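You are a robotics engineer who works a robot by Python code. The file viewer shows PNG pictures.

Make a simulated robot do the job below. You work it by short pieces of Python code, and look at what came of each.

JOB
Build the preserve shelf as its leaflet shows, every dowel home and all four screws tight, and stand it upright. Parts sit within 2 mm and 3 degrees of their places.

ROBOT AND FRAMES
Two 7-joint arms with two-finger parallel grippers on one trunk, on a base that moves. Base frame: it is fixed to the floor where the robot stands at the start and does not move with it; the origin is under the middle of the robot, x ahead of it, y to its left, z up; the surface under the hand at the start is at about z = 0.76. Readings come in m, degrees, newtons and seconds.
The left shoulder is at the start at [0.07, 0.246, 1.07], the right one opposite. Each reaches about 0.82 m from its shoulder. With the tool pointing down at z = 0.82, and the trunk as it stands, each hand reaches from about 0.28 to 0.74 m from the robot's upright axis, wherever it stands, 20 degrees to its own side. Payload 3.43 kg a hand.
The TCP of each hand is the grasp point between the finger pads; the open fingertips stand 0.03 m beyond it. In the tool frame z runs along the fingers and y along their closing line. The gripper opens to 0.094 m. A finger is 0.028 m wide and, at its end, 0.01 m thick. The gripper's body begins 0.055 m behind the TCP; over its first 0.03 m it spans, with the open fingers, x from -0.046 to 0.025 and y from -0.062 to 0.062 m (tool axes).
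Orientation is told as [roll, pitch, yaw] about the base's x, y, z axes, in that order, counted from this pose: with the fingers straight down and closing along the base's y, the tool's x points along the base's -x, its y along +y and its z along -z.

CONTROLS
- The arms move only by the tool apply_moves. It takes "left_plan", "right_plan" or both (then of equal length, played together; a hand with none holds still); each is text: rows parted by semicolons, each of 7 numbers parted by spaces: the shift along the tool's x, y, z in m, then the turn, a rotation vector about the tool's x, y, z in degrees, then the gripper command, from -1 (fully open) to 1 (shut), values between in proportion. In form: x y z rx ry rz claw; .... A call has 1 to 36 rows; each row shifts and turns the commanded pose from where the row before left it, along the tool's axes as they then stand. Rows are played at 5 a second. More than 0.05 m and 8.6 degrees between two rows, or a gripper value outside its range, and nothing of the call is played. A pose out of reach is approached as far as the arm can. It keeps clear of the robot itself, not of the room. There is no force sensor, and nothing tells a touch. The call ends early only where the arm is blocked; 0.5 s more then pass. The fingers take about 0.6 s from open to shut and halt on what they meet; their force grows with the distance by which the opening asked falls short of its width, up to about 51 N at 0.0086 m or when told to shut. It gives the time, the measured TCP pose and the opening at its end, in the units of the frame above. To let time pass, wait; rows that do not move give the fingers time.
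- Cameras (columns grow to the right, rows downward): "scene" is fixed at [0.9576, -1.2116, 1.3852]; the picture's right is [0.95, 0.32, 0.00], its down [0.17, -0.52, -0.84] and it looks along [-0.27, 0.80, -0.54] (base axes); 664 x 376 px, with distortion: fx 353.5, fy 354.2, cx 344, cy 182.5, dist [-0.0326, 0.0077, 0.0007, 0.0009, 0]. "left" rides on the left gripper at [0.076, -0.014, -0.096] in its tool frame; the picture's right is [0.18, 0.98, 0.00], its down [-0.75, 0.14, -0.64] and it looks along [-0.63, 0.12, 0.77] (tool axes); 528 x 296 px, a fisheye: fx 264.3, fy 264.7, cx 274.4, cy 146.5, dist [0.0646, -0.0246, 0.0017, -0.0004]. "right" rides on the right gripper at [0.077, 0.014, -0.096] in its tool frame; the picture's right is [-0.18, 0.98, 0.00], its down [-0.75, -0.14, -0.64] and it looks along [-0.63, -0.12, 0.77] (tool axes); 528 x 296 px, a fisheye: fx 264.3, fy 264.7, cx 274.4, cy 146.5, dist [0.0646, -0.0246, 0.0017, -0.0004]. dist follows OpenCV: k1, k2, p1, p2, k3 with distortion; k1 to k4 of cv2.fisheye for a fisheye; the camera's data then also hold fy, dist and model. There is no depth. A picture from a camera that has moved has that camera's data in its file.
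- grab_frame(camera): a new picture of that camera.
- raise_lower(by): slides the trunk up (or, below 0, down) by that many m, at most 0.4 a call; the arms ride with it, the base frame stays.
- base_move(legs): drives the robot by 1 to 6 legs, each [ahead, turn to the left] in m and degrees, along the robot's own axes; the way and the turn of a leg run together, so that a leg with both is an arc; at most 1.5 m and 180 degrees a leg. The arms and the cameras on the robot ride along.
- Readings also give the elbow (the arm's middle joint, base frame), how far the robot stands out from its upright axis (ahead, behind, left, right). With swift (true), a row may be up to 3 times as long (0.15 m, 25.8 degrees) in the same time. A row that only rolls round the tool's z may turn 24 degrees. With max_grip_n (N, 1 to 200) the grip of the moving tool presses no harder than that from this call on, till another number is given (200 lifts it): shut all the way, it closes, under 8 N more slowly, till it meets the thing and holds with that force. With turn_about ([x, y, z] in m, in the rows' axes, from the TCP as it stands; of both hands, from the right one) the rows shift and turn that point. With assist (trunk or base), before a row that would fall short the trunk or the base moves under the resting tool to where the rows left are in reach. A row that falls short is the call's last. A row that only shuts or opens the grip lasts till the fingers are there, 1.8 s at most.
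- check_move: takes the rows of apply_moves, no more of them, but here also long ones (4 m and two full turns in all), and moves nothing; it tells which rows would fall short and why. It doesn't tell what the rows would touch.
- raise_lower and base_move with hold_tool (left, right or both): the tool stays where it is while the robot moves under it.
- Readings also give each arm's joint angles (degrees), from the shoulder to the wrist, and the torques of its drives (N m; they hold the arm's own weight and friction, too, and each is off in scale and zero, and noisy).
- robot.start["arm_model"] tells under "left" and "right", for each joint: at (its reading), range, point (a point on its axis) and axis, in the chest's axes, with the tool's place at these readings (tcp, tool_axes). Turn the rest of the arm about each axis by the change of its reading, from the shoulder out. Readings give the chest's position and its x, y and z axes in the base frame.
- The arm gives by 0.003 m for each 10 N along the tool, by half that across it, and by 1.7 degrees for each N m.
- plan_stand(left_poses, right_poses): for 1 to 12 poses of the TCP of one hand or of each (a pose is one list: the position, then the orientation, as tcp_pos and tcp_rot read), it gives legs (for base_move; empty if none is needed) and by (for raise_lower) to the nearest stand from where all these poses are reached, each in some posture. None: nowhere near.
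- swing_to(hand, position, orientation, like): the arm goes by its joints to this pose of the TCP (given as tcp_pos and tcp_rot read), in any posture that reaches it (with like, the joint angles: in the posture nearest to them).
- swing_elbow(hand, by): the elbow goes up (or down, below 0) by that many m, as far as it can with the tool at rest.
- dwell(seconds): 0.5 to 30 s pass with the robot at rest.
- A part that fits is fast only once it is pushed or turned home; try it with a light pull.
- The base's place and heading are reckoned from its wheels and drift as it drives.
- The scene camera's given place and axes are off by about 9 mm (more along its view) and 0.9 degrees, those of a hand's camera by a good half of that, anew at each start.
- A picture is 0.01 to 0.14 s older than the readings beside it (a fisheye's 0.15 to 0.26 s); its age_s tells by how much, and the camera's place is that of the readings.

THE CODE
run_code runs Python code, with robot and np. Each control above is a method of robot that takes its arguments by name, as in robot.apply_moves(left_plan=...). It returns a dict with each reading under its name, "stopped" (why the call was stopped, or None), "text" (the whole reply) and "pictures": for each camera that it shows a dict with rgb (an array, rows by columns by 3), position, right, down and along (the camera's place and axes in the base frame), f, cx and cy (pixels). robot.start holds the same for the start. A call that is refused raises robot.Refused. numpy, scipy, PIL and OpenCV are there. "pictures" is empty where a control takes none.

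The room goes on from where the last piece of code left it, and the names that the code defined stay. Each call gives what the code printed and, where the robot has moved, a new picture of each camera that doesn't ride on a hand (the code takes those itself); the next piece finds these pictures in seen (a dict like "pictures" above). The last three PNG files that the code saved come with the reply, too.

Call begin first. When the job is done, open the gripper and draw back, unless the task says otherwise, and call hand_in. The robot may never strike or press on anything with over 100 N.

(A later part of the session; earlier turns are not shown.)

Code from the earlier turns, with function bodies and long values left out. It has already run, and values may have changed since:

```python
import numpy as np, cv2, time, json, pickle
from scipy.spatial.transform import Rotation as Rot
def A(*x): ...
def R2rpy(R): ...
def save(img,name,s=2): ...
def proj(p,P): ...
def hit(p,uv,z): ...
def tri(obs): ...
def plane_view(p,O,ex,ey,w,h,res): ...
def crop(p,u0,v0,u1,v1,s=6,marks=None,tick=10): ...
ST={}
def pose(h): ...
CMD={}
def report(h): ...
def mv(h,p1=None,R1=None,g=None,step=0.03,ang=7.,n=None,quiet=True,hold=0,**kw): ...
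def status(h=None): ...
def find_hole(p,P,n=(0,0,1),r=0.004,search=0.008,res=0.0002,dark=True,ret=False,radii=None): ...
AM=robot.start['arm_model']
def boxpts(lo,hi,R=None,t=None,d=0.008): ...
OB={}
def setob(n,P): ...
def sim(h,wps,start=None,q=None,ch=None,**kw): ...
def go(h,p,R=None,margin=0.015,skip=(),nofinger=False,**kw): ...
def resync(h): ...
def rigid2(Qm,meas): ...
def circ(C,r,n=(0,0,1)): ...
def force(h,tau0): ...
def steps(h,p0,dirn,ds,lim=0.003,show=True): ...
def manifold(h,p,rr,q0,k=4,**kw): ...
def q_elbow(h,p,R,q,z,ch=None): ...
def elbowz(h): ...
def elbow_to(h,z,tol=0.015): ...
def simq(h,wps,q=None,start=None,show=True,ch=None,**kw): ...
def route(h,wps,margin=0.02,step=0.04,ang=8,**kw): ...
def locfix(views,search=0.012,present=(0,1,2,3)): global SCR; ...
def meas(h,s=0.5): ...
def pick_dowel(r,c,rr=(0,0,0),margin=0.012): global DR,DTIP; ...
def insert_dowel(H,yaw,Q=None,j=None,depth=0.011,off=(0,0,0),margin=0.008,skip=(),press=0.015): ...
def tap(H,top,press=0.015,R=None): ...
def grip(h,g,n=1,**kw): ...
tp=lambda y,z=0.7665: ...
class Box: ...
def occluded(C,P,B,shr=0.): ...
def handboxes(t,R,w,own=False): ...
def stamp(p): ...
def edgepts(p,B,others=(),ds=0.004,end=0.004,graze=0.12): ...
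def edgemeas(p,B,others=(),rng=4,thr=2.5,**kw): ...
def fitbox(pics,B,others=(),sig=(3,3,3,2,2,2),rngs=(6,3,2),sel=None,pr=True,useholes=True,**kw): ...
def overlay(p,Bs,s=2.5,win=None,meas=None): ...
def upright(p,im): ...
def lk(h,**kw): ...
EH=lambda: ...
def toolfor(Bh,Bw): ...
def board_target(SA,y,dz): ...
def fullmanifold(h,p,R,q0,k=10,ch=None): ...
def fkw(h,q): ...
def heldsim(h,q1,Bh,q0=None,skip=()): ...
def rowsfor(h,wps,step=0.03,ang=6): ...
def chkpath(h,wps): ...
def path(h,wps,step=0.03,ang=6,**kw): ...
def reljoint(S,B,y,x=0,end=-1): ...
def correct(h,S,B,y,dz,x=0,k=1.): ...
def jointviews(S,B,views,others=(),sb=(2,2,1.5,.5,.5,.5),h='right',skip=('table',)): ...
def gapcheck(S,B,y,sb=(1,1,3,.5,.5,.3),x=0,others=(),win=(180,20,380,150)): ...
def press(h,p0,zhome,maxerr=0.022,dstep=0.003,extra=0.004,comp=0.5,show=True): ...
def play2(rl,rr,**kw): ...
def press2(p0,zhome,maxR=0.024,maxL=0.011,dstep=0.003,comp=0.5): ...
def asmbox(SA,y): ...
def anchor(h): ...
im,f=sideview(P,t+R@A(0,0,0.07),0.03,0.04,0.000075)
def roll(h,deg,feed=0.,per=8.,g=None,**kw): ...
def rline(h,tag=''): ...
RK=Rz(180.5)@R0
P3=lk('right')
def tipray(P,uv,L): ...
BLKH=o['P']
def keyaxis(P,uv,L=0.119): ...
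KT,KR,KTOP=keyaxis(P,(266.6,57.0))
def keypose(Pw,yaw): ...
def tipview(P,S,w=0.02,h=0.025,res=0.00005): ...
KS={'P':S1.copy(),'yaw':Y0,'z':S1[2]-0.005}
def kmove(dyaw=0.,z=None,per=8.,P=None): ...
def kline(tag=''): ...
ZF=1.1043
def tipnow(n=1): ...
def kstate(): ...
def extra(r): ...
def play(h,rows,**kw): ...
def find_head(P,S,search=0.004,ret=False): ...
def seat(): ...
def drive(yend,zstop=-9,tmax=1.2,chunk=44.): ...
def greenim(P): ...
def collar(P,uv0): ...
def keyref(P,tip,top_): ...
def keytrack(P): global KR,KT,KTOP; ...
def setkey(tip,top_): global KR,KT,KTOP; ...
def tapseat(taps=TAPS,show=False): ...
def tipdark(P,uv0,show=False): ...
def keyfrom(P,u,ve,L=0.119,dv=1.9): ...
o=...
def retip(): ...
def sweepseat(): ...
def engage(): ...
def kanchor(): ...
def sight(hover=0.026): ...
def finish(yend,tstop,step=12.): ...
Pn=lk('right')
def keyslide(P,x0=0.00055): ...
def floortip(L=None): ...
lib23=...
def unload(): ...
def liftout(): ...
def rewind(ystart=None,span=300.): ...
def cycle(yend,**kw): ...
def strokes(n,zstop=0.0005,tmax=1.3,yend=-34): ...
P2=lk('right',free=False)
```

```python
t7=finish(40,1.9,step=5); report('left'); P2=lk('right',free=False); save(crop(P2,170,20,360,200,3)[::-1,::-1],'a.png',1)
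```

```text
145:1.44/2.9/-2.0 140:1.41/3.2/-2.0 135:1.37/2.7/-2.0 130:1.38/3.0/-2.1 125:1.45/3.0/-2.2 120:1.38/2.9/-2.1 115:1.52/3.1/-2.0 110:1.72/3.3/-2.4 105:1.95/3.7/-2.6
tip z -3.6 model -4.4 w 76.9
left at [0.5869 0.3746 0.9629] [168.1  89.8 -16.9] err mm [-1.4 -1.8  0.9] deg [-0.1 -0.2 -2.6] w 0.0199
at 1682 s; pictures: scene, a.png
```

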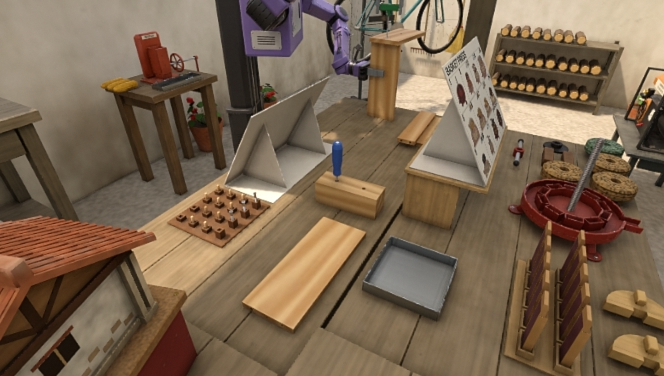

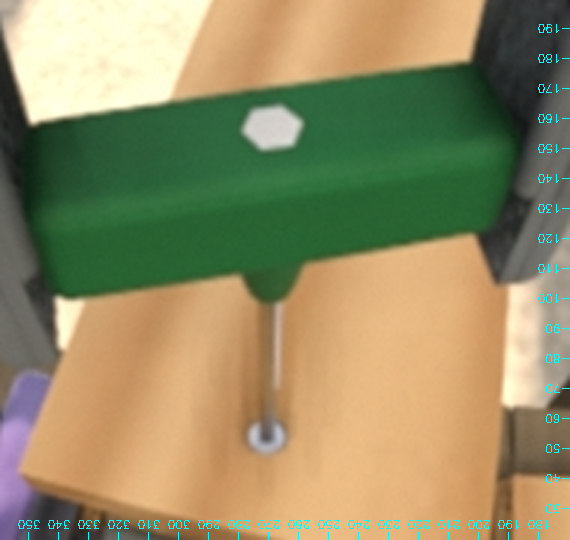

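```python
def handleang(P):
    "turn of the handle in the grip, from the top mark's corners"
    t,R=P['tool']; im=plane_view(P,t+R@KTOP,R[:,0],R[:,1],0.016,0.016,0.0001).astype(np.float32)[...,0]; im=np.clip(im-np.percentile(im,30),0,None)
    yy,xx=np.mgrid[:im.shape[0],:im.shape[1]]; cx=(xx*im).sum()/im.sum(); cy=(yy*im).sum()/im.sum(); z=(xx-cx)+1j*(yy-cy); m=(np.abs(z)<65)
    return np.degrees(np.angle(-(im*m*z**6).sum()))/6
print([round(handleang(Q),1) for Q in(P3,Pn,P2)])
hist=[]
for i in range(10):
    KS['seat']-=0.003*2.5/360; kmove(2.5,KS['seat']-0.0035,per=2.5); tip,lag,t7=kstate(); la=Rot.from_matrix(pose('left')[1]@CMD['left'][1].T).as_rotvec(degrees=True)[2]
    Q=lk('right',free=False,s=0); hist.append(t7); print('%.1f t7 %.2f lag %.1f left %.1f w %.1f handle %.1f'%(KS['yaw'],t7,lag,la,ST['right_width']*1e3,handleang(Q)))
    if t7>2.65 or (len(hist)>3 and max(hist[-2:])<hist[-4]+0.03): break
```

```text
[np.float64(1.2), np.float64(0.3), np.float64(-0.1)]
102.5 t7 2.02 lag 4.1 left -2.8 w 76.9 handle 0.0
100.0 t7 2.15 lag 4.3 left -3.0 w 76.9 handle 0.1
97.5 t7 2.23 lag 4.6 left -3.3 w 76.9 handle 0.0
95.0 t7 2.45 lag 4.8 left -3.4 w 76.9 handle -0.4
92.5 t7 2.53 lag 5.2 left -3.7 w 76.9 handle -0.2
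90.0 t7 2.60 lag 5.0 left -3.7 w 76.9 handle -0.4
87.5 t7 2.78 lag 5.4 left -4.0 w 76.9 handle -0.5
at 1687 s; pictures: scene
```

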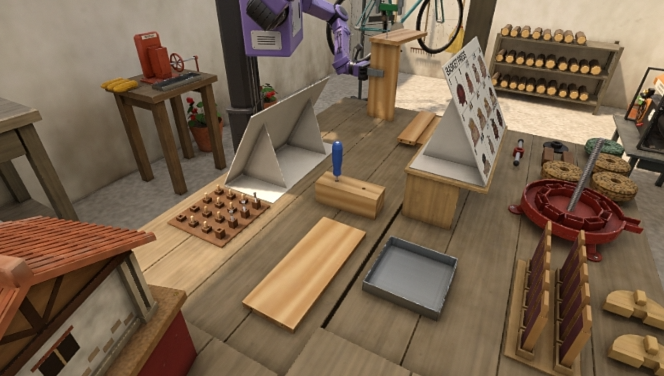

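```python
import os,glob
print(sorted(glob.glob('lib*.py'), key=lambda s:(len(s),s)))
tot=0
for f in sorted(glob.glob('lib*.py'), key=lambda s:(len(s),s)):
    n=len(open(f).read()); tot+=n; print(f,n)
print(tot)
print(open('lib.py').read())
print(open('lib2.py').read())
```

```text
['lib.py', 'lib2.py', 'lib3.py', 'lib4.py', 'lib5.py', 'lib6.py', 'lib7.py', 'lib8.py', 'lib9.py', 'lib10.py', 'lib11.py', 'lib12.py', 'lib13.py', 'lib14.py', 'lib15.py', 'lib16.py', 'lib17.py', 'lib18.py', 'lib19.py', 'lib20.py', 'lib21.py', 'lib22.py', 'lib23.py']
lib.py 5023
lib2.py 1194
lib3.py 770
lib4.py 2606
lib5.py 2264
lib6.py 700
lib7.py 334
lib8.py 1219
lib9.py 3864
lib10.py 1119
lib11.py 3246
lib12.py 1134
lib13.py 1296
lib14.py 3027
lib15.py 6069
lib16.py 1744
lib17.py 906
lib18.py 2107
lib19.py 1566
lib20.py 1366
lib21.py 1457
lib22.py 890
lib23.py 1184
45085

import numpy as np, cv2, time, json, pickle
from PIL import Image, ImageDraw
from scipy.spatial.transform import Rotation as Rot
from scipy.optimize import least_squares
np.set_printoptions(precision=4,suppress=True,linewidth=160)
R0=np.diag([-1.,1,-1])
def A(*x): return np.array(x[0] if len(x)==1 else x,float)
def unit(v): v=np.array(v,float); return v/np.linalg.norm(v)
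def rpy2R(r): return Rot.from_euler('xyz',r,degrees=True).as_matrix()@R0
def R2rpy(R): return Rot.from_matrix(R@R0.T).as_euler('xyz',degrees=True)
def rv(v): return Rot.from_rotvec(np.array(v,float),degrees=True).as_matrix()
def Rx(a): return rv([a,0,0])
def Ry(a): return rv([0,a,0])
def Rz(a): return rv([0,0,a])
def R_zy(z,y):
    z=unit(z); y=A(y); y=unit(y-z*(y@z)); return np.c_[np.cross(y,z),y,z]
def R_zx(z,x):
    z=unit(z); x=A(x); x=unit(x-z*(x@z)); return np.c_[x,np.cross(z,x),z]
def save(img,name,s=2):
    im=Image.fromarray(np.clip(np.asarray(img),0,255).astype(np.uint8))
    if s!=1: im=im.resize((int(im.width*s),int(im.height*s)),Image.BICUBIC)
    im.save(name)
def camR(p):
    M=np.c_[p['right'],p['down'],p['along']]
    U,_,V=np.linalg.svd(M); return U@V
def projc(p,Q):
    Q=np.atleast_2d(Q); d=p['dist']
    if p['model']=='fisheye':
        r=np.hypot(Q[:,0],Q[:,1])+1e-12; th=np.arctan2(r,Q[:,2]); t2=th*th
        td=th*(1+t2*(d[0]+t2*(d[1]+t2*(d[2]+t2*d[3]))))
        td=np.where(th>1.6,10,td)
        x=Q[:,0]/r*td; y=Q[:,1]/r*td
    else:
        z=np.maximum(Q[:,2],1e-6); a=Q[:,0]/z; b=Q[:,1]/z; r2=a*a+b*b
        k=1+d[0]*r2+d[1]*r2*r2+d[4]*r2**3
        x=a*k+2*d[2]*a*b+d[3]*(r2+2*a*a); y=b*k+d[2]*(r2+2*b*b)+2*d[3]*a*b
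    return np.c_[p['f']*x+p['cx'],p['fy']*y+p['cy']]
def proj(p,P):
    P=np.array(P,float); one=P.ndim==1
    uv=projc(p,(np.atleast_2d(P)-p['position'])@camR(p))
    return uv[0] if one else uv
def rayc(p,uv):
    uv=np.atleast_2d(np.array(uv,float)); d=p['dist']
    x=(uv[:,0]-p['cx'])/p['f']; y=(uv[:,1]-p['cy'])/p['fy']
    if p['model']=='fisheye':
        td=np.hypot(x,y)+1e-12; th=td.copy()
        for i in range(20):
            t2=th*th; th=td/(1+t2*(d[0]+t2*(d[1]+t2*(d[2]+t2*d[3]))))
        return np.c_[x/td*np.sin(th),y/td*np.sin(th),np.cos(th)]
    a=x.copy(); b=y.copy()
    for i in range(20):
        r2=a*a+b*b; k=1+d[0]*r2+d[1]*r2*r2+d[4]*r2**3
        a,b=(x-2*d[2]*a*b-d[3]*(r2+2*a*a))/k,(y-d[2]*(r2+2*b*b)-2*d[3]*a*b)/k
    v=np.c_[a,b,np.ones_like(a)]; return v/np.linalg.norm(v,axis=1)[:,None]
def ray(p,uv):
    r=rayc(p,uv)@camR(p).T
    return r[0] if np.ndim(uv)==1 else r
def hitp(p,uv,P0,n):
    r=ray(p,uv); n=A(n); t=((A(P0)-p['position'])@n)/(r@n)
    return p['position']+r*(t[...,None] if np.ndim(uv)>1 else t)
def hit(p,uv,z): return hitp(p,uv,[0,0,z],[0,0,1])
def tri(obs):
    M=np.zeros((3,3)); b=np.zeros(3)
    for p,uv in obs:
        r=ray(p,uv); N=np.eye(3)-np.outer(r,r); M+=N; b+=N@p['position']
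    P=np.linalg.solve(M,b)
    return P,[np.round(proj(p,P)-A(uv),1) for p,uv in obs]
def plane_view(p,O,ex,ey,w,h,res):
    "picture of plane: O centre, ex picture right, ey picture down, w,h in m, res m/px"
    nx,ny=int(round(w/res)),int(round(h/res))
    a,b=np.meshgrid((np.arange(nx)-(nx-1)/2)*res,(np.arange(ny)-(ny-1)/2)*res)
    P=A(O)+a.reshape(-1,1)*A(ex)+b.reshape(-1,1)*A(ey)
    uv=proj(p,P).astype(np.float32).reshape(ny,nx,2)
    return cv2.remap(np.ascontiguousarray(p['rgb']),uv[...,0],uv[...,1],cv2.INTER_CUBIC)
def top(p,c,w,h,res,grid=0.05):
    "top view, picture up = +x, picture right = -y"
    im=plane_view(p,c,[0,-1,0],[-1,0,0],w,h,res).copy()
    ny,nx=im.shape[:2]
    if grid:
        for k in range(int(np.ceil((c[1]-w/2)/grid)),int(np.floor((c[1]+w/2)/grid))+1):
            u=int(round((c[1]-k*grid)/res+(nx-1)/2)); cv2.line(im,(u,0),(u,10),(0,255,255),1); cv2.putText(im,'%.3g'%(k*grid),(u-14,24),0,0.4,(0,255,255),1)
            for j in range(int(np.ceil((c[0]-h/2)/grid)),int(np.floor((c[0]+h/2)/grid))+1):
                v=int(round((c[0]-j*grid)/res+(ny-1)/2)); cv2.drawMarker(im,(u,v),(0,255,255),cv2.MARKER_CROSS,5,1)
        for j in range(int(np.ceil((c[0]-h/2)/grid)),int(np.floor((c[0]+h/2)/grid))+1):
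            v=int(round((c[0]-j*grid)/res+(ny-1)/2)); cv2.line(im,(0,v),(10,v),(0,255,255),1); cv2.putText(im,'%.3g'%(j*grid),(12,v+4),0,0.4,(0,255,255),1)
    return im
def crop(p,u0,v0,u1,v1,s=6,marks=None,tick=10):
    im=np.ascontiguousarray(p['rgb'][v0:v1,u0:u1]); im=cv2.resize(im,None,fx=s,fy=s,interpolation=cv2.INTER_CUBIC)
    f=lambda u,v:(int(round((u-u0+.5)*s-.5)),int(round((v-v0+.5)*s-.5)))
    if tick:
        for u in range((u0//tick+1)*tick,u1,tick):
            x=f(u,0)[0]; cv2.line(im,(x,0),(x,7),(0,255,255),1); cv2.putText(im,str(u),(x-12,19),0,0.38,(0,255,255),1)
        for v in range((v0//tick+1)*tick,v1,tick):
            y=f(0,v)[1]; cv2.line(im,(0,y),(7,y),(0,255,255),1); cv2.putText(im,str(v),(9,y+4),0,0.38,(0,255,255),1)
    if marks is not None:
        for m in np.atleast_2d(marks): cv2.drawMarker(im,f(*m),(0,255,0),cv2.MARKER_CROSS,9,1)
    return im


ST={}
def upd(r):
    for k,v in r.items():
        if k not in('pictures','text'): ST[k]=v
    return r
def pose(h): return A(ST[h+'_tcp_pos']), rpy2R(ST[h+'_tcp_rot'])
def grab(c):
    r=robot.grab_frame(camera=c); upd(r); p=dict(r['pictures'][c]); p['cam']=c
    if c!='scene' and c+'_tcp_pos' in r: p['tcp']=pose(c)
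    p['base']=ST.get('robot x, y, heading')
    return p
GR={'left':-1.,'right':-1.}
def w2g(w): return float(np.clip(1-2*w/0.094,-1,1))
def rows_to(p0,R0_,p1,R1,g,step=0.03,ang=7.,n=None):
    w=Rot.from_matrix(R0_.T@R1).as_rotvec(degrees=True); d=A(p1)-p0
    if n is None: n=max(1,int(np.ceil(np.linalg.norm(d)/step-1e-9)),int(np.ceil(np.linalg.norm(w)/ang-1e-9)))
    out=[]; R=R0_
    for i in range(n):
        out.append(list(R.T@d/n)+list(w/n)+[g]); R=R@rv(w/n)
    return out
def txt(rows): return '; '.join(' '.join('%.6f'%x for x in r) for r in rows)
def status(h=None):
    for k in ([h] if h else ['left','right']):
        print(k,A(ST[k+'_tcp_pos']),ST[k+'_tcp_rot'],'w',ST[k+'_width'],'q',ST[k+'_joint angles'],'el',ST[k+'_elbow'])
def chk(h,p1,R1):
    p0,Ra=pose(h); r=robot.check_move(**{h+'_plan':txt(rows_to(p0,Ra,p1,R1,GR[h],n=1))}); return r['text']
at 1687 s; pictures: none, as the robot has not moved
```

```python
import types
import inspect
print(os.getcwd())
s=''
for i in range(3,10): s+='##### %d\n'%i+open('lib%d.py'%i).read()
open('all1.txt','w').write(s); print(len(s))
s=''
for i in [12,13,14,17,18,19]: s+='##### %d\n'%i+open('lib%d.py'%i).read()
open('all2.txt','w').write(s); print(len(s))
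alltxt=''.join(open(f).read() for f in glob.glob('lib*.py'))
missing=[k for k,v in globals().items() if isinstance(v,types.FunctionType) and ('def '+k+'(') not in alltxt]
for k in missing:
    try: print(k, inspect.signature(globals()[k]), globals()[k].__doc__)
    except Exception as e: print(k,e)
```

```text
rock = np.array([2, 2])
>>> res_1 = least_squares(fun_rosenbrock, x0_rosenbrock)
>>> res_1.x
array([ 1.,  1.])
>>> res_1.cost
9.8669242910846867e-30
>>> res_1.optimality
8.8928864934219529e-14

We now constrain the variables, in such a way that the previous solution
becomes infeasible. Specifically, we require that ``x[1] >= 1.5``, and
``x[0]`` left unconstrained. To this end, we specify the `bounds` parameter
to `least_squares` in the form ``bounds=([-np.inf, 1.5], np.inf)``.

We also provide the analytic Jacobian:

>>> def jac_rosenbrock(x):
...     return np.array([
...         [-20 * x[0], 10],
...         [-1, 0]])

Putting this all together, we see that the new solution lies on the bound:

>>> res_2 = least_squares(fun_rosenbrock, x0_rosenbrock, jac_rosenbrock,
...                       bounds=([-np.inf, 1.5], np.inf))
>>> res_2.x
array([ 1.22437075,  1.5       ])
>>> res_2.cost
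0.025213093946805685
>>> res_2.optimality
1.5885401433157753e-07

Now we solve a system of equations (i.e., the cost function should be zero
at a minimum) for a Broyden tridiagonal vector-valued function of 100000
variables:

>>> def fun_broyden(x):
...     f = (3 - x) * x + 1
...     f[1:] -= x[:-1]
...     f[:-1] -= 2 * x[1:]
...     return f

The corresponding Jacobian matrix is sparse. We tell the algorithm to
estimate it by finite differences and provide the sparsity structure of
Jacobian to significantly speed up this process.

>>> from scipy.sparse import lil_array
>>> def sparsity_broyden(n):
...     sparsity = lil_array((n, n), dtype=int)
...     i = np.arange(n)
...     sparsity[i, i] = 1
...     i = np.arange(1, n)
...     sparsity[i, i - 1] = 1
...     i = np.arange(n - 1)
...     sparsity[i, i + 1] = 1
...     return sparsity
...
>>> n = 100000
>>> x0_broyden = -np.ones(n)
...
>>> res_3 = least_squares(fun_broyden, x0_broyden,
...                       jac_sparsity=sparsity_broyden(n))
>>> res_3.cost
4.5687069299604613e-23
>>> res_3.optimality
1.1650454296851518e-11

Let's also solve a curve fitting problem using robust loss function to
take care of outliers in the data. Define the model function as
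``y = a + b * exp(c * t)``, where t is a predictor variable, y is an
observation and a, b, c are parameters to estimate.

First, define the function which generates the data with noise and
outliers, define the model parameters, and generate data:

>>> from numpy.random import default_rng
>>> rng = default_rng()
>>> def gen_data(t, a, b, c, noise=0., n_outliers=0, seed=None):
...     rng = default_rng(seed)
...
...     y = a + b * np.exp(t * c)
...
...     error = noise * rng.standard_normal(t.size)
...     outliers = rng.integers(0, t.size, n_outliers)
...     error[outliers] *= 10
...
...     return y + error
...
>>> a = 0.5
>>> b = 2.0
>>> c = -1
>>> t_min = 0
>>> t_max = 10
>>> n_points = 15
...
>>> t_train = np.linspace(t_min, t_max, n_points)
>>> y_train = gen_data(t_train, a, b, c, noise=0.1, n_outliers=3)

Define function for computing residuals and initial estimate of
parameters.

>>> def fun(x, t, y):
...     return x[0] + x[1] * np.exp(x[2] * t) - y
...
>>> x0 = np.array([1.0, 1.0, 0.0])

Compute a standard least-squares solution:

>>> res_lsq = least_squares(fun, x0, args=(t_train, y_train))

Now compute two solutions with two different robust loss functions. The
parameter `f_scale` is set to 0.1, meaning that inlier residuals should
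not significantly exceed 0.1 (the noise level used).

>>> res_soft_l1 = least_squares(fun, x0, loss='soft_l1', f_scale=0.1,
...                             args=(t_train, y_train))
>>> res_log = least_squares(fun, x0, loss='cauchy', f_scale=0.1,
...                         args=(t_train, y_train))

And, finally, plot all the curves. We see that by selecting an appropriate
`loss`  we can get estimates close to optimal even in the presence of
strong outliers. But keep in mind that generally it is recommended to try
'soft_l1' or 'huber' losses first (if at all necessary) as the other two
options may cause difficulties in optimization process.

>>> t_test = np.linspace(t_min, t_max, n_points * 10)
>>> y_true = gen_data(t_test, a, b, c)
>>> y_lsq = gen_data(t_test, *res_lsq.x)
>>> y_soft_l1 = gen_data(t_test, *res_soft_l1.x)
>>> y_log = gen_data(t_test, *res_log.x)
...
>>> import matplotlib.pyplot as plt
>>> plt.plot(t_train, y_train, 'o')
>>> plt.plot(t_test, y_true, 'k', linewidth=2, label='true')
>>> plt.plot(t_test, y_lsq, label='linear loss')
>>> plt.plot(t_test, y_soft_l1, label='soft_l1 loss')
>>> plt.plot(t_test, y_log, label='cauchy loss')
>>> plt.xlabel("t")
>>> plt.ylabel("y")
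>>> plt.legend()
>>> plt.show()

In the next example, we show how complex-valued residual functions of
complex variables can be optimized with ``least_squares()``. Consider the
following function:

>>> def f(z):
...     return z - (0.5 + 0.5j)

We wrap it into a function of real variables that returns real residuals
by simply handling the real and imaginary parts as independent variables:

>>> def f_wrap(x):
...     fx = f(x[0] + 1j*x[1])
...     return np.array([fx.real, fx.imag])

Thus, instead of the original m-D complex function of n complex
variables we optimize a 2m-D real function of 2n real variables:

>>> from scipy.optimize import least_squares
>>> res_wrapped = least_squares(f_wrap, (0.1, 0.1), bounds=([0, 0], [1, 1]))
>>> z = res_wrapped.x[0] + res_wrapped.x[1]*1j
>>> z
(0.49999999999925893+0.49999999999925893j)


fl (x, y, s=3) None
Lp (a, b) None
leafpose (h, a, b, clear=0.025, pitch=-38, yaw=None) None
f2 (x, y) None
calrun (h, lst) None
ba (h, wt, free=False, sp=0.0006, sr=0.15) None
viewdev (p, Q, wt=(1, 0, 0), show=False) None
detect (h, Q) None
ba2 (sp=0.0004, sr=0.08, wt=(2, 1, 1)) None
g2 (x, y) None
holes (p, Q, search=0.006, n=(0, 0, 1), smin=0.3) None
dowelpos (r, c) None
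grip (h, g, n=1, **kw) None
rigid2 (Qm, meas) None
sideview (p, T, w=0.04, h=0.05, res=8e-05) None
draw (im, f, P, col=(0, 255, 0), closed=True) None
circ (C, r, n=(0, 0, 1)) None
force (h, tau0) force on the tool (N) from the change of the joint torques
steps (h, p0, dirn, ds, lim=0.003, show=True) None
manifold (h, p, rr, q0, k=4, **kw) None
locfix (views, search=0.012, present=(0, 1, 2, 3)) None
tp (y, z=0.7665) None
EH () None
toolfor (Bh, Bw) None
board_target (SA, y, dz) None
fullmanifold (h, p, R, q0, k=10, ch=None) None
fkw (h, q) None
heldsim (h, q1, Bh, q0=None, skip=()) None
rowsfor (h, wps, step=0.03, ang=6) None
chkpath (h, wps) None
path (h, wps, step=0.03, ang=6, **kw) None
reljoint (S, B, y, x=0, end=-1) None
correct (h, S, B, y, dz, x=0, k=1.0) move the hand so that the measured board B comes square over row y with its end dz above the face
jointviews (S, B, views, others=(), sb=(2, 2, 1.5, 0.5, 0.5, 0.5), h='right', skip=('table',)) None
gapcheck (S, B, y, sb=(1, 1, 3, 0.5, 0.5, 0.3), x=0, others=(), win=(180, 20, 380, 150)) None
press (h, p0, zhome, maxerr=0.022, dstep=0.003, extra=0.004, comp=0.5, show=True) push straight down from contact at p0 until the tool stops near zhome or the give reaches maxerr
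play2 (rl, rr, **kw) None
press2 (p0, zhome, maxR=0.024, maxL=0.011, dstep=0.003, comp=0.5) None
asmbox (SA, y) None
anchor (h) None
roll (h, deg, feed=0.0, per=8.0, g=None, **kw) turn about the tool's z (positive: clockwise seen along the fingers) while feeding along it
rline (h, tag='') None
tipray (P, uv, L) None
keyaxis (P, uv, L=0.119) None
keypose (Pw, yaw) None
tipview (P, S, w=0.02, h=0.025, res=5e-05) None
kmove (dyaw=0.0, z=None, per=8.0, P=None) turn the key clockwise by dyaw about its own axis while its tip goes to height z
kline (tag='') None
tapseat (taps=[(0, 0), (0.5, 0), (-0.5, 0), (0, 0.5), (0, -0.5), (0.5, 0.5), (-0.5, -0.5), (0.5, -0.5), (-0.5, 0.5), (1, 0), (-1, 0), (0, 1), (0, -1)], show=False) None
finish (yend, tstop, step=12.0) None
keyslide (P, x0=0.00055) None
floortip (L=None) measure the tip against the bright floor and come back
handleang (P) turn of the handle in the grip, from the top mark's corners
at 1687 s; pictures: none, as the robot has not moved
```

```python
print(ST['right_joint torques'])
b=unload(); print('back',b, kstate())
liftout(); print(kstate())
kmove(0,ZF+0.03)
P=lk('right'); status()
save(P['rgb'],'a.png',2)
save(crop(P,200,20,350,140,6),'b.png',1)
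```

```text
[13.16, 5.38, 3.48, -7.34, 0.25, 2.11, 2.78]
back 11.873999999999999 (array([0.6092, 0.3768, 1.1004]), np.float64(-0.07316784571487643), 0.0)
(array([0.6082, 0.3755, 1.1106]), np.float64(0.12623675090740683), 0.05)
left [0.5872 0.3752 0.9628] [141.4  89.6 -41.1] w 0.0202 q [62.7, 45.0, 66.8, 119.4, -75.3, 75.2, 96.4] el [0.2454 0.6398 1.1171]
right [0.6094 0.3755 1.2592] [ 0.1  0.  99.5] w 0.0773 q [137.0, -0.1, 61.5, 67.1, -2.0, -108.4, 13.6] el [0.5251 0.0522 1.4299]
chest [0.1806 0.1382 1.2292] base [0.1978, 0.1089, 15.8]
at 1692 s; pictures: scene, a.png, b.png
```

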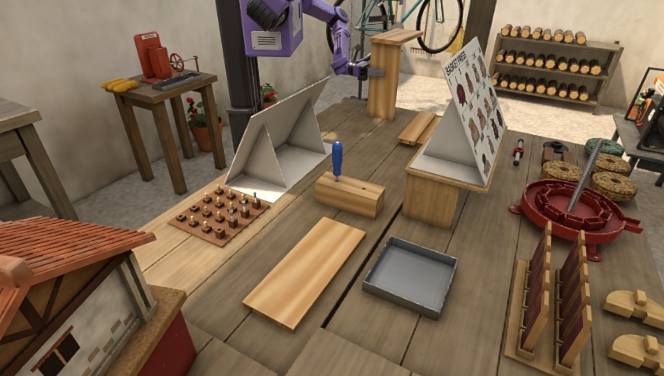

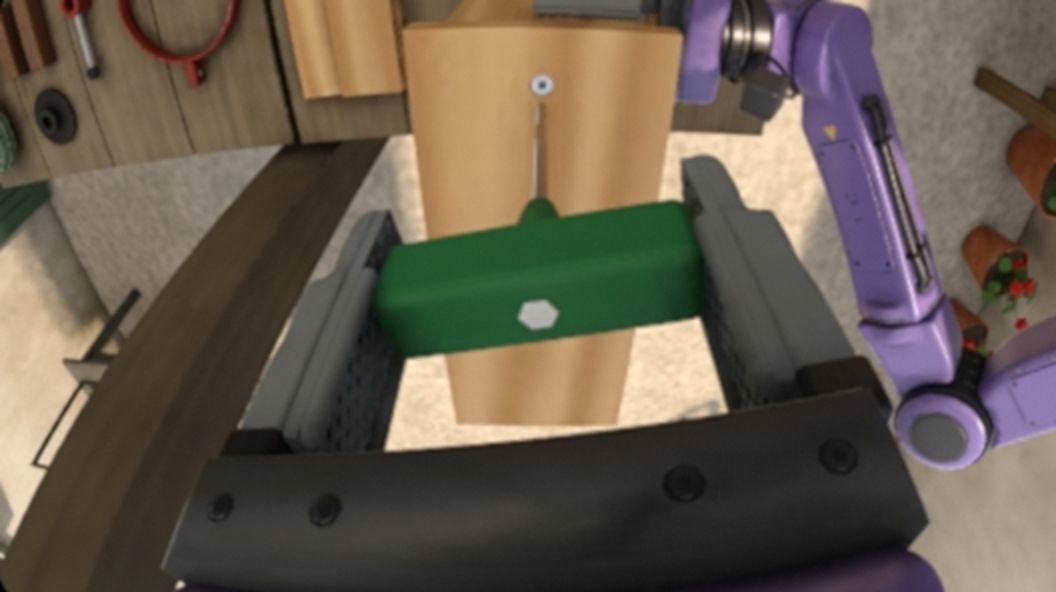

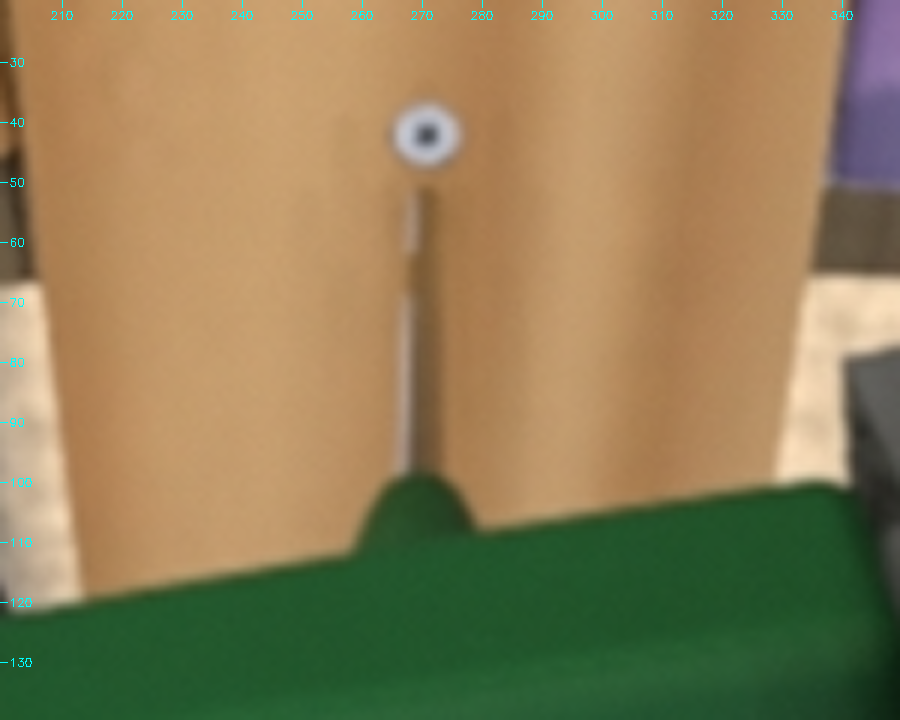

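```python
print(list(OB))
KOUT=[((0.67,0.22,1.28),(0,0,60)),((0.71,0.10,1.20),(0,0,45),1.34),((0.78,-0.10,1.13),(0,0,45)),((0.79,-0.26,1.12),(0,0,90)),((0.80,-0.294,1.10),RK)]
print(simq('right',[((0.6094,0.3755,1.28),(0,0,90))]+KOUT,skip=('tkey',)))
print(AM['right']['range'])
```

```text
['leaflet', 'driver', 'block', 'bench', 'house', 'table', 'post', 'asm']
[0.609 0.376 1.28 ] (0.135, 'finger/asm', 0, 0.5) 0.0 [ 140.   -2.   59.   64.    3. -111.   22.]  el [0.51 0.06 1.44]
[0.67 0.22 1.28] (0.146, 'finger/asm', 0, 0.14) 0.0 [ 153.   21.   45.   88.   -1. -104.   38.]  el [ 0.51 -0.08  1.47]
[0.71 0.1  1.2 ] (0.186, 'body/bench', 0, 1.0) 0.0 [159.  39.  30. 105. -17. -94.  41.] [ 130.   56.   69.  105.  -26. -119.   66.] el [ 0.57 -0.2   1.34]
[ 0.78 -0.1   1.13] (0.103, 'body/bench', 0, 1.0) 0.0 [ 125.   83.   66.  100.  -40. -125.   40.]  el [ 0.51 -0.29  1.26]
[ 0.79 -0.26  1.12] (0.098, 'body/bench', 0, 0.57) 0.0 [ 128.   95.   68.   87.  -45. -134.  -24.]  el [ 0.47 -0.32  1.22]
[ 0.8   -0.294  1.1  ] (0.061, 'cam/bench', 0, 1.0) 0.0 [ 132.   95.   61.   80.  -49. -129. -125.]  el [ 0.47 -0.32  1.22]
((0.061, 'cam/bench', 0, 1.0), 0, np.float64(11.397251208775145))
[[-66.0, 170.0], [-23.0, 147.0], [-147.0, 147.0], [2.0, 144.0], [-164.0, 164.0], [-164.0, 164.0], [-172.0, 172.0]]
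at 1692 s; pictures: none, as the robot has not moved
```

```python
go('right',(0.6094,0.3755,1.28),(0,0,90))
route('right',KOUT); status('right')
anchor('right')
P=lk('right'); t,R=P['tool']
o=find_hole(P,BLKH,r=0.0048,search=0.012,ret=True); print(o['P'],o['r'],o['s'],o['e'])
im=cv2.resize(P['rgb'],None,fx=2,fy=2); 
for X in (BLKH,t+R@KT): cv2.drawMarker(im,tuple(int(v) for v in (proj(P,X)+.5)*2),(0,255,0),cv2.MARKER_CROSS,9,1)
save(im,'a.png',1)
```

```text
right [ 0.8031 -0.2936  1.0973] [  -0.3    0.  -179.5] w 0.0773 q [136.9, 94.9, 56.8, 79.6, -49.4, -129.0, -124.7] el [ 0.4764 -0.3175  1.217 ]
chest [0.1806 0.1378 1.2293] base [0.1978, 0.1089, 15.8]
Traceback (most recent call last):
  File "code145", line 5, in <module>
    o=find_hole(P,BLKH,r=0.0048,search=0.012,ret=True); print(o['P'],o['r'],o['s'],o['e'])
                                                              ~^^^^^
TypeError: 'NoneType' object is not subscriptable
at 1707 s; pictures: scene
```

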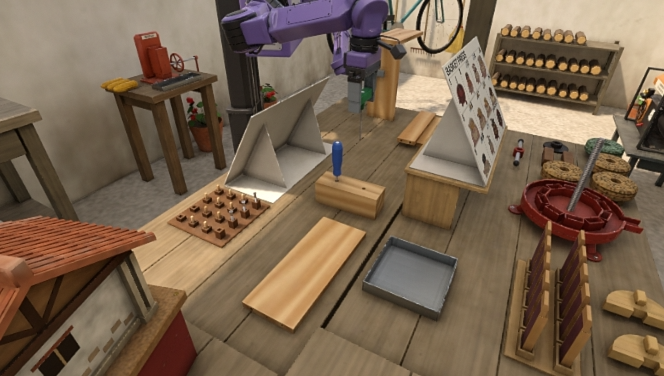

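```python
print(KT,KTOP)
pk,Rk=keypose(BLKH+[0,0,0.03],180.5); print(pk,R2rpy(Rk), sim('right',[(pk,Rk)]))
go('right',pk,Rk)
P=lk('right'); t,R=P['tool']
o=find_hole(P,BLKH,r=0.0048,search=0.012,ret=True); print(o and (o['P'],o['r'],o['s'],o['e']))
im=cv2.resize(P['rgb'],None,fx=2,fy=2); 
for X in (BLKH,t+R@KT): cv2.drawMarker(im,tuple(int(v) for v in (proj(P,X)+.5)*2),(0,255,0),cv2.MARKER_CROSS,9,1)
save(im,'a.png',1)
```

```text
[-0.     -0.0002  0.1235] [ 0.0006  0.0004 -0.0075]
[ 0.819  -0.2915  0.9895] [   0.2406    0.2722 -179.4994] ((0.044, 'cam/bench', 0, 1.0), 0.0, array([ 130.,   92.,   43.,   76.,  -59.,  -99., -141.]))
(array([ 0.8189, -0.291 ,  0.836 ]), np.float64(0.004758127383078523), 1.2469037771224976, 7.483568007087594e-05)
at 1709 s; pictures: scene, a.png
```

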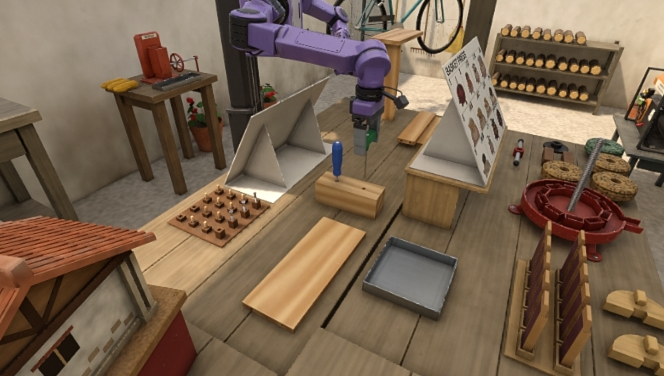

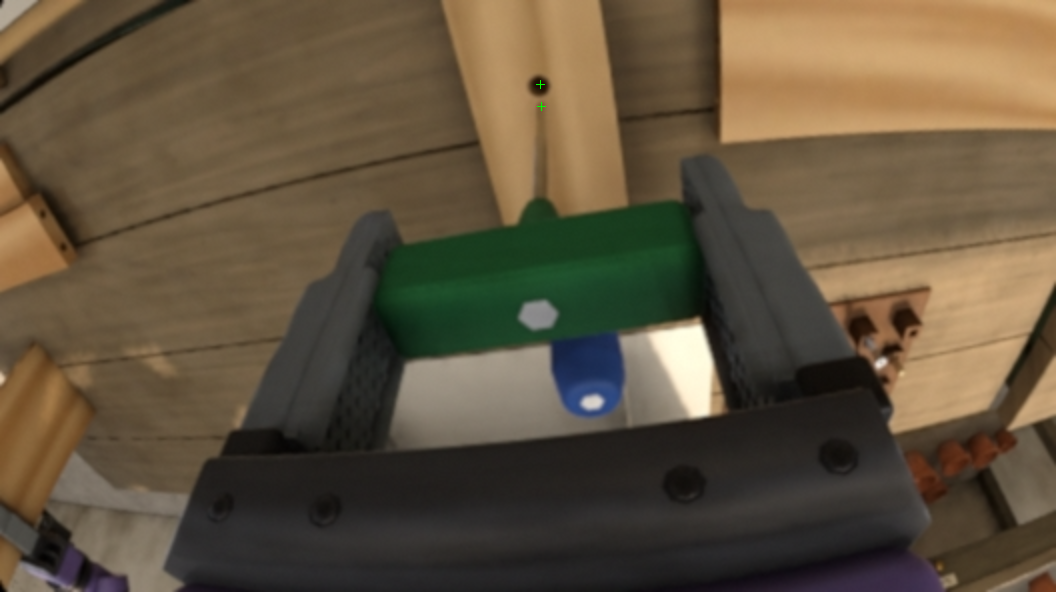

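```python
BLKH=A(0.8191,-0.2913,0.836)
for zt in(0.842,0.828,0.80,0.775,0.768,0.7655):
    pk,Rk=keypose(A(*BLKH[:2],zt),180.5); go('right',pk,Rk,margin=0.005,step=0.012,nofinger=True); t,R=meas('right'); e=(t-pk)*1e3; print(zt,np.round(e,1),ST['right_width'])
    if e[2]>2.5: break
else:
    grip('right',-1,3); P=lk('right'); save(P['rgb'],'a.png',2)
    KEYHOME2=CMD['right']
    mv('right',pk+[0,0,0.06],step=0.015); P2=lk('right'); save(P2['rgb'],'b.png',2)
```

```text
0.842 [ 0.1 -0.6  1.3] 0.0773
0.828 [0.9 0.3 0.3] 0.0773
right at [ 0.8176 -0.2876  0.9492] [   1.6    0.9 -179.6] err mm [-0.9  3.4 25.7] deg [-1.4 -0.6 -0.1] w 0.0773
0.8 [ 3.3  1.4 25.8] 0.0773
at 1714 s; pictures: scene
```

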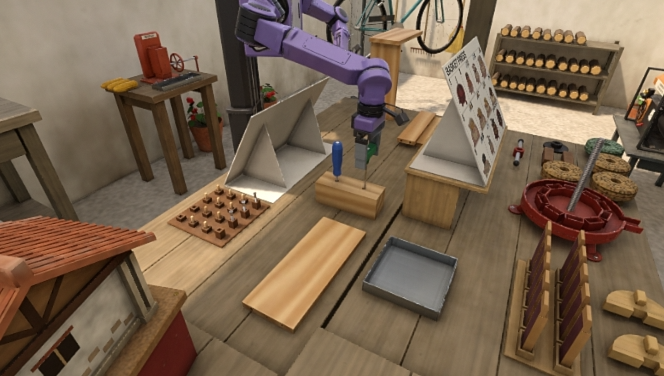

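```python
print(ST['right_joint torques'])
pk,Rk=keypose(A(*BLKH[:2],0.828),180.5); mv('right',pk,Rk,step=0.015); P0=lk('right',free=False); report('right'); print(ST['right_joint torques'])
pk,Rk=keypose(A(*BLKH[:2],0.866),180.5); mv('right',pk,Rk,step=0.015); P=lk('right'); report('right')
t,R=P['tool']; k=find_hole(P,t+R@KTOP,n=-R[:,2],r=0.0045,dark=False,search=0.006); print(R.T@(k['P']-t)*1e3,KTOP*1e3)
save(P0['rgb'],'a.png',2); save(P['rgb'],'b.png',2)
save(np.hstack([crop(P0,240,20,300,120,8),crop(P,240,20,300,120,8)]),'c.png',1)
```

```text
[5.48, -9.22, 5.97, -1.67, -0.96, 1.27, 0.02]
right at [ 0.8243 -0.2907  0.9708] [   1.1    0.5 -179.6] err mm [ 5.8  0.3 19.3] deg [-0.9 -0.2 -0.1] w 0.0773
right at [ 0.8242 -0.2906  0.9707] [   1.1    0.4 -179.6] err mm [ 5.7  0.4 19.2] deg [-0.9 -0.1 -0.1] w 0.0773
[8.19, -11.14, 8.62, -1.22, -0.21, 0.04, 0.04]
right at [ 0.8238 -0.2901  1.0084] [   1.1    0.4 -179.6] err mm [ 5.3  0.9 18.9] deg [-0.9 -0.1 -0.1] w 0.0773
right at [ 0.8238 -0.2899  1.0086] [   1.1    0.4 -179.6] err mm [ 4.3  0.9 15.7] deg [-0.7 -0.1 -0.1] w 0.0773
[ 0.6376  0.3639 -7.5263] [ 0.5924  0.3511 -7.5263]
at 1718 s; pictures: scene, a.png, b.png, c.png
```

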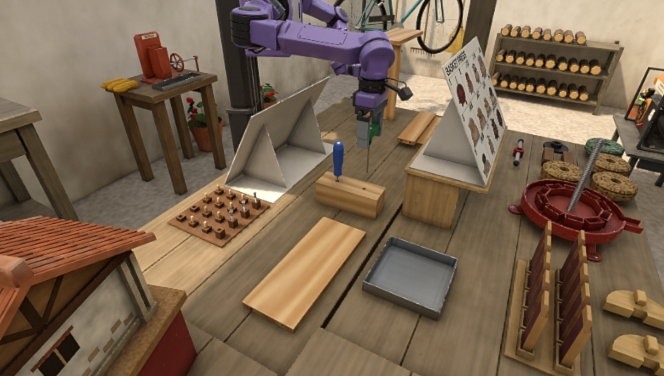

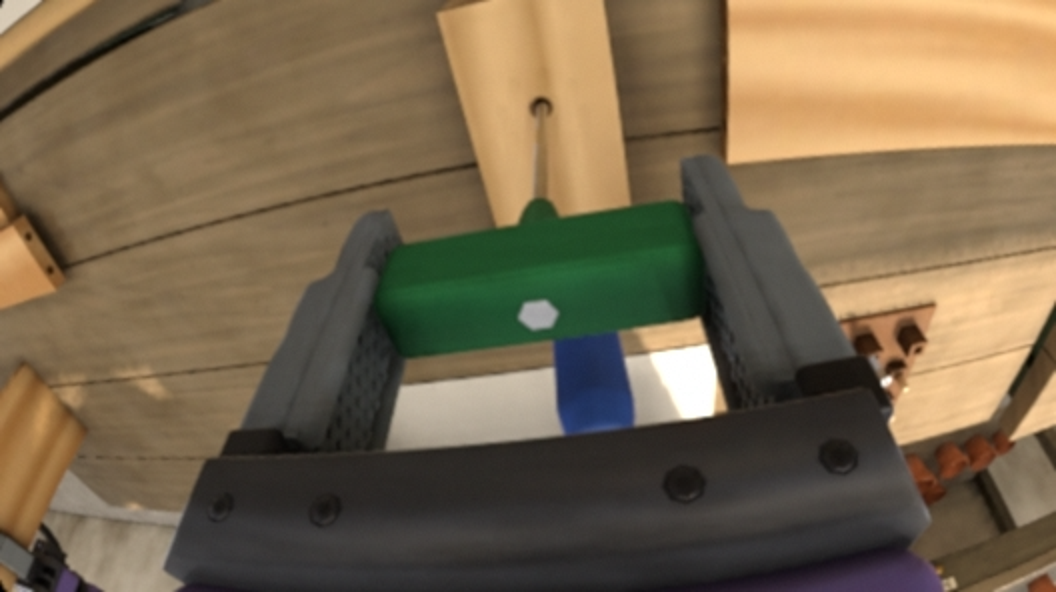

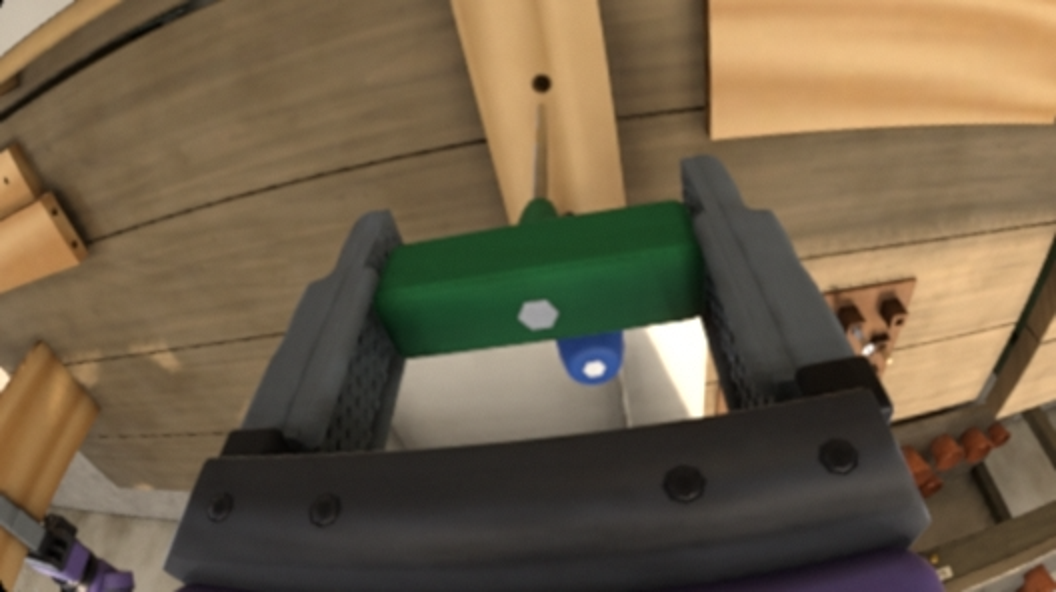

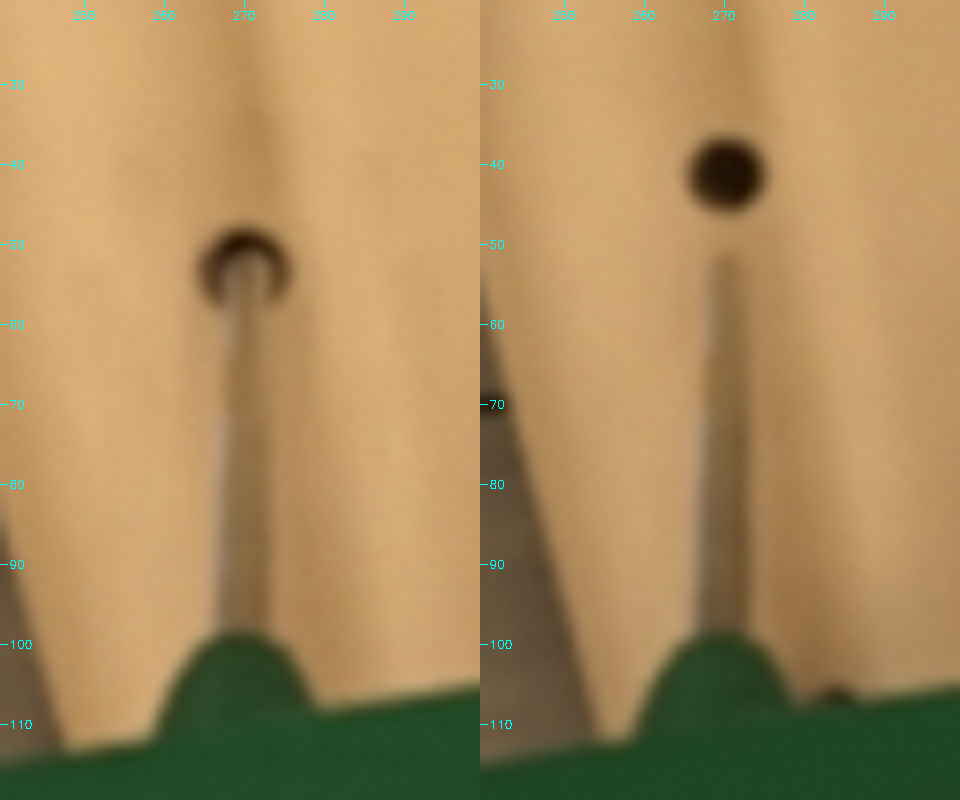

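```python
resync('right'); report('right')
obs=[]
for d in [(0,0,0.05),(-0.03,0.035,0.04),(0.0,-0.05,0.04),(0.02,0.0,0.04)]:
    pk,Rk=keypose(BLKH+d,180.5); go('right',pk,Rk); P=lk('right')
    o=find_hole(P,BLKH,r=0.0048,search=0.012)
    print(d,o and (o['P'],round(o['r'],4)))
    if o: obs.append((P,o['uv']))
print(tri(obs)); report('right')
```

```text
right at [ 0.8244 -0.2897  1.0088] [   1.1    0.4 -179.6] err mm [0.6 0.2 0.2] deg [0. 0. 0.] w 0.0773
(0, 0, 0.05) (array([ 0.8205, -0.2926,  0.836 ]), np.float64(0.0047))
(-0.03, 0.035, 0.04) None
(0.0, -0.05, 0.04) (array([ 0.8204, -0.2938,  0.836 ]), np.float64(0.0048))
(0.02, 0.0, 0.04) (array([ 0.8216, -0.2934,  0.836 ]), np.float64(0.0041))
(array([ 0.819 , -0.2926,  0.8302]), [array([ 0.3, -0.2]), array([ 0.1, -0.3]), array([-0.4,  0.5])])
right at [ 0.8397 -0.2894  1.0001] [   0.2   -0.1 -179.6] err mm [1.  1.5 0.5] deg [ 0.   0.3 -0.1] w 0.0773
at 1725 s; pictures: scene
```

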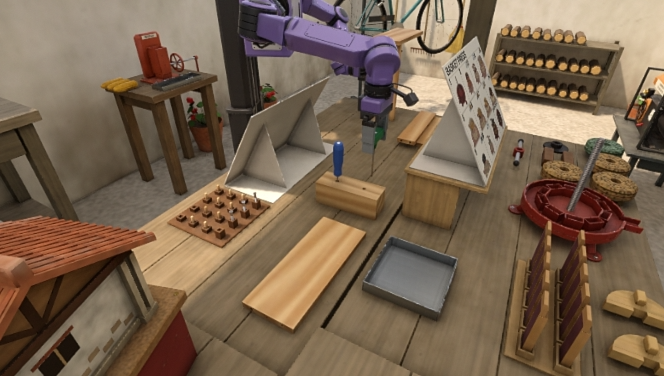

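```python
for P_,uv in obs: print(hit(P_,uv,0.826), (P_['tool'][0]-P_['cmd'][0])*1e3)
pk,Rk=keypose(A(0.8175,-0.2926,0.856),180.5); go('right',pk,Rk); anchor('right')
for z in(0.856,0.87,0.85):
    pk,Rk=keypose(A(0.8175,-0.2926,z),180.5); go('right',pk,Rk)
    P=lk('right',free=False); t,R=P['tool']; o=find_hole(P,A(0.8175,-0.2926,0.826),r=0.005,search=0.006); print(z,o['P'],o['r'],o['e'],'tip',t+R@KT, (t-pk)*1e3)
status('right')
save(crop(P,240,20,300,120,8),'a.png',1)
```

```text
[ 0.8177 -0.292   0.826 ] [ 0.3017 -0.2456  0.125 ]
[ 0.8175 -0.2914  0.826 ] [ 0.1348 -0.2735  1.2852]
[ 0.8179 -0.2928  0.826 ] [0.5656 0.3681 0.1803]
0.856 [ 0.8182 -0.2915  0.826 ] 0.004932751708416842 6.417613124486665e-05 tip [ 0.8164 -0.293   0.8548] [-0.4888 -0.3285 -1.19  ]
0.87 [ 0.8171 -0.2913  0.826 ] 0.004934419445373646 7.776597886115465e-05 tip [ 0.8167 -0.2927  0.8706] [-0.0673 -0.1262  0.6482]
0.85 [ 0.8173 -0.2912  0.826 ] 0.004984058020583254 0.00012650596954160332 tip [ 0.817  -0.2927  0.8496] [-0.5207 -0.315  -0.4435]
right [ 0.8162 -0.2923  0.9721] [   0.1    0.2 -179.6] w 0.0773 q [131.1, 91.6, 39.2, 75.7, -59.7, -95.9, -142.7] el [ 0.4864 -0.3088  1.2191]
chest [0.1799 0.139  1.2292] base [0.1978, 0.1089, 15.8]
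at 1731 s; pictures: scene, a.png
```

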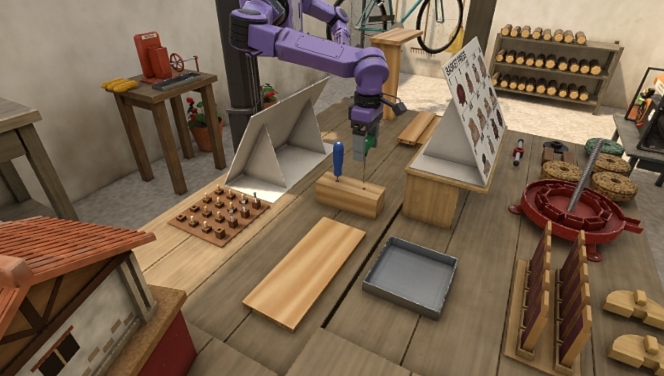

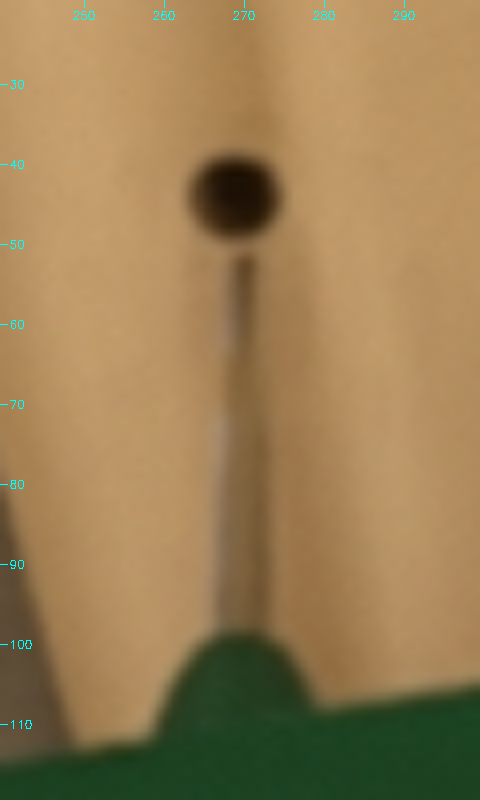

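```python
BLKH=A(0.8178,-0.2915,0.826)
def keyin(H,zs=(0.830,0.821,0.812,0.795,0.778,0.770,0.7655)):
    for zt in zs:
        pk,Rk=keypose(A(*H[:2],zt),180.5); go('right',pk,Rk,margin=0.005,step=0.008,nofinger=True); t,R=meas('right'); e=(t+R@KT-A(*H[:2],zt))*1e3; print(zt,np.round(e,1),ST['right_width'])
        if e[2]>2.5: return False
    return True
print(keyin(BLKH))
```

```text
0.83 [0.4 0.3 0.1] 0.0773
0.821 [0.6 0.3 0.2] 0.0773
0.812 [-0.2 -0.7  0.7] 0.0773
0.795 [ 0.2 -0.5 -0.5] 0.0773
0.778 [ 0.3  0.5 -0.3] 0.0773
0.77 [ 0.8  0.4 -0.4] 0.0773
0.7655 [1.1 0.1 0.8] 0.0773
True
at 1741 s; pictures: scene
```

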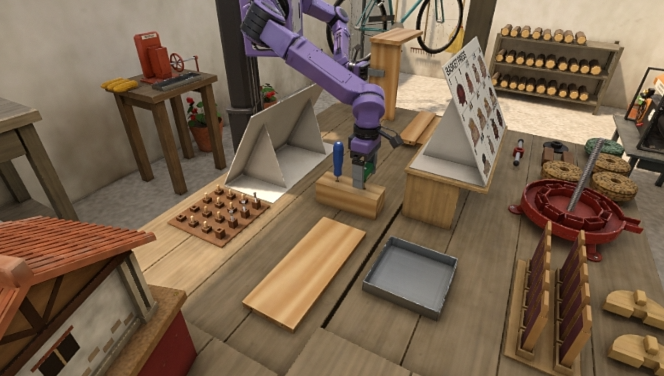

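```python
KEYHOME2=CMD['right']; print(KEYHOME2[0])
grip('right',-1,3); P=lk('right'); save(P['rgb'],'a.png',2)
mv('right',KEYHOME2[0]+[0,0,0.06],step=0.015); P2=lk('right'); save(P2['rgb'],'b.png',2)
k=find_hole(P2,A(0.8178,-0.2915,0.8963),r=0.0045,dark=False,search=0.008); print(k['P'],k['r'])
setob('tkey',boxpts([0.805,-0.34,0.87],[0.832,-0.245,0.90]))
setob('block',boxpts([0.675,-0.33,0.76],[0.875,-0.25,0.828])); setob('driver',boxpts([0.718,-0.311,0.83],[0.752,-0.277,0.967]))
```

```text
[ 0.8172 -0.2912  0.889 ]
[ 0.8175 -0.2916  0.8963] 0.004247153045007206
at 1745 s; pictures: scene, a.png, b.png
```

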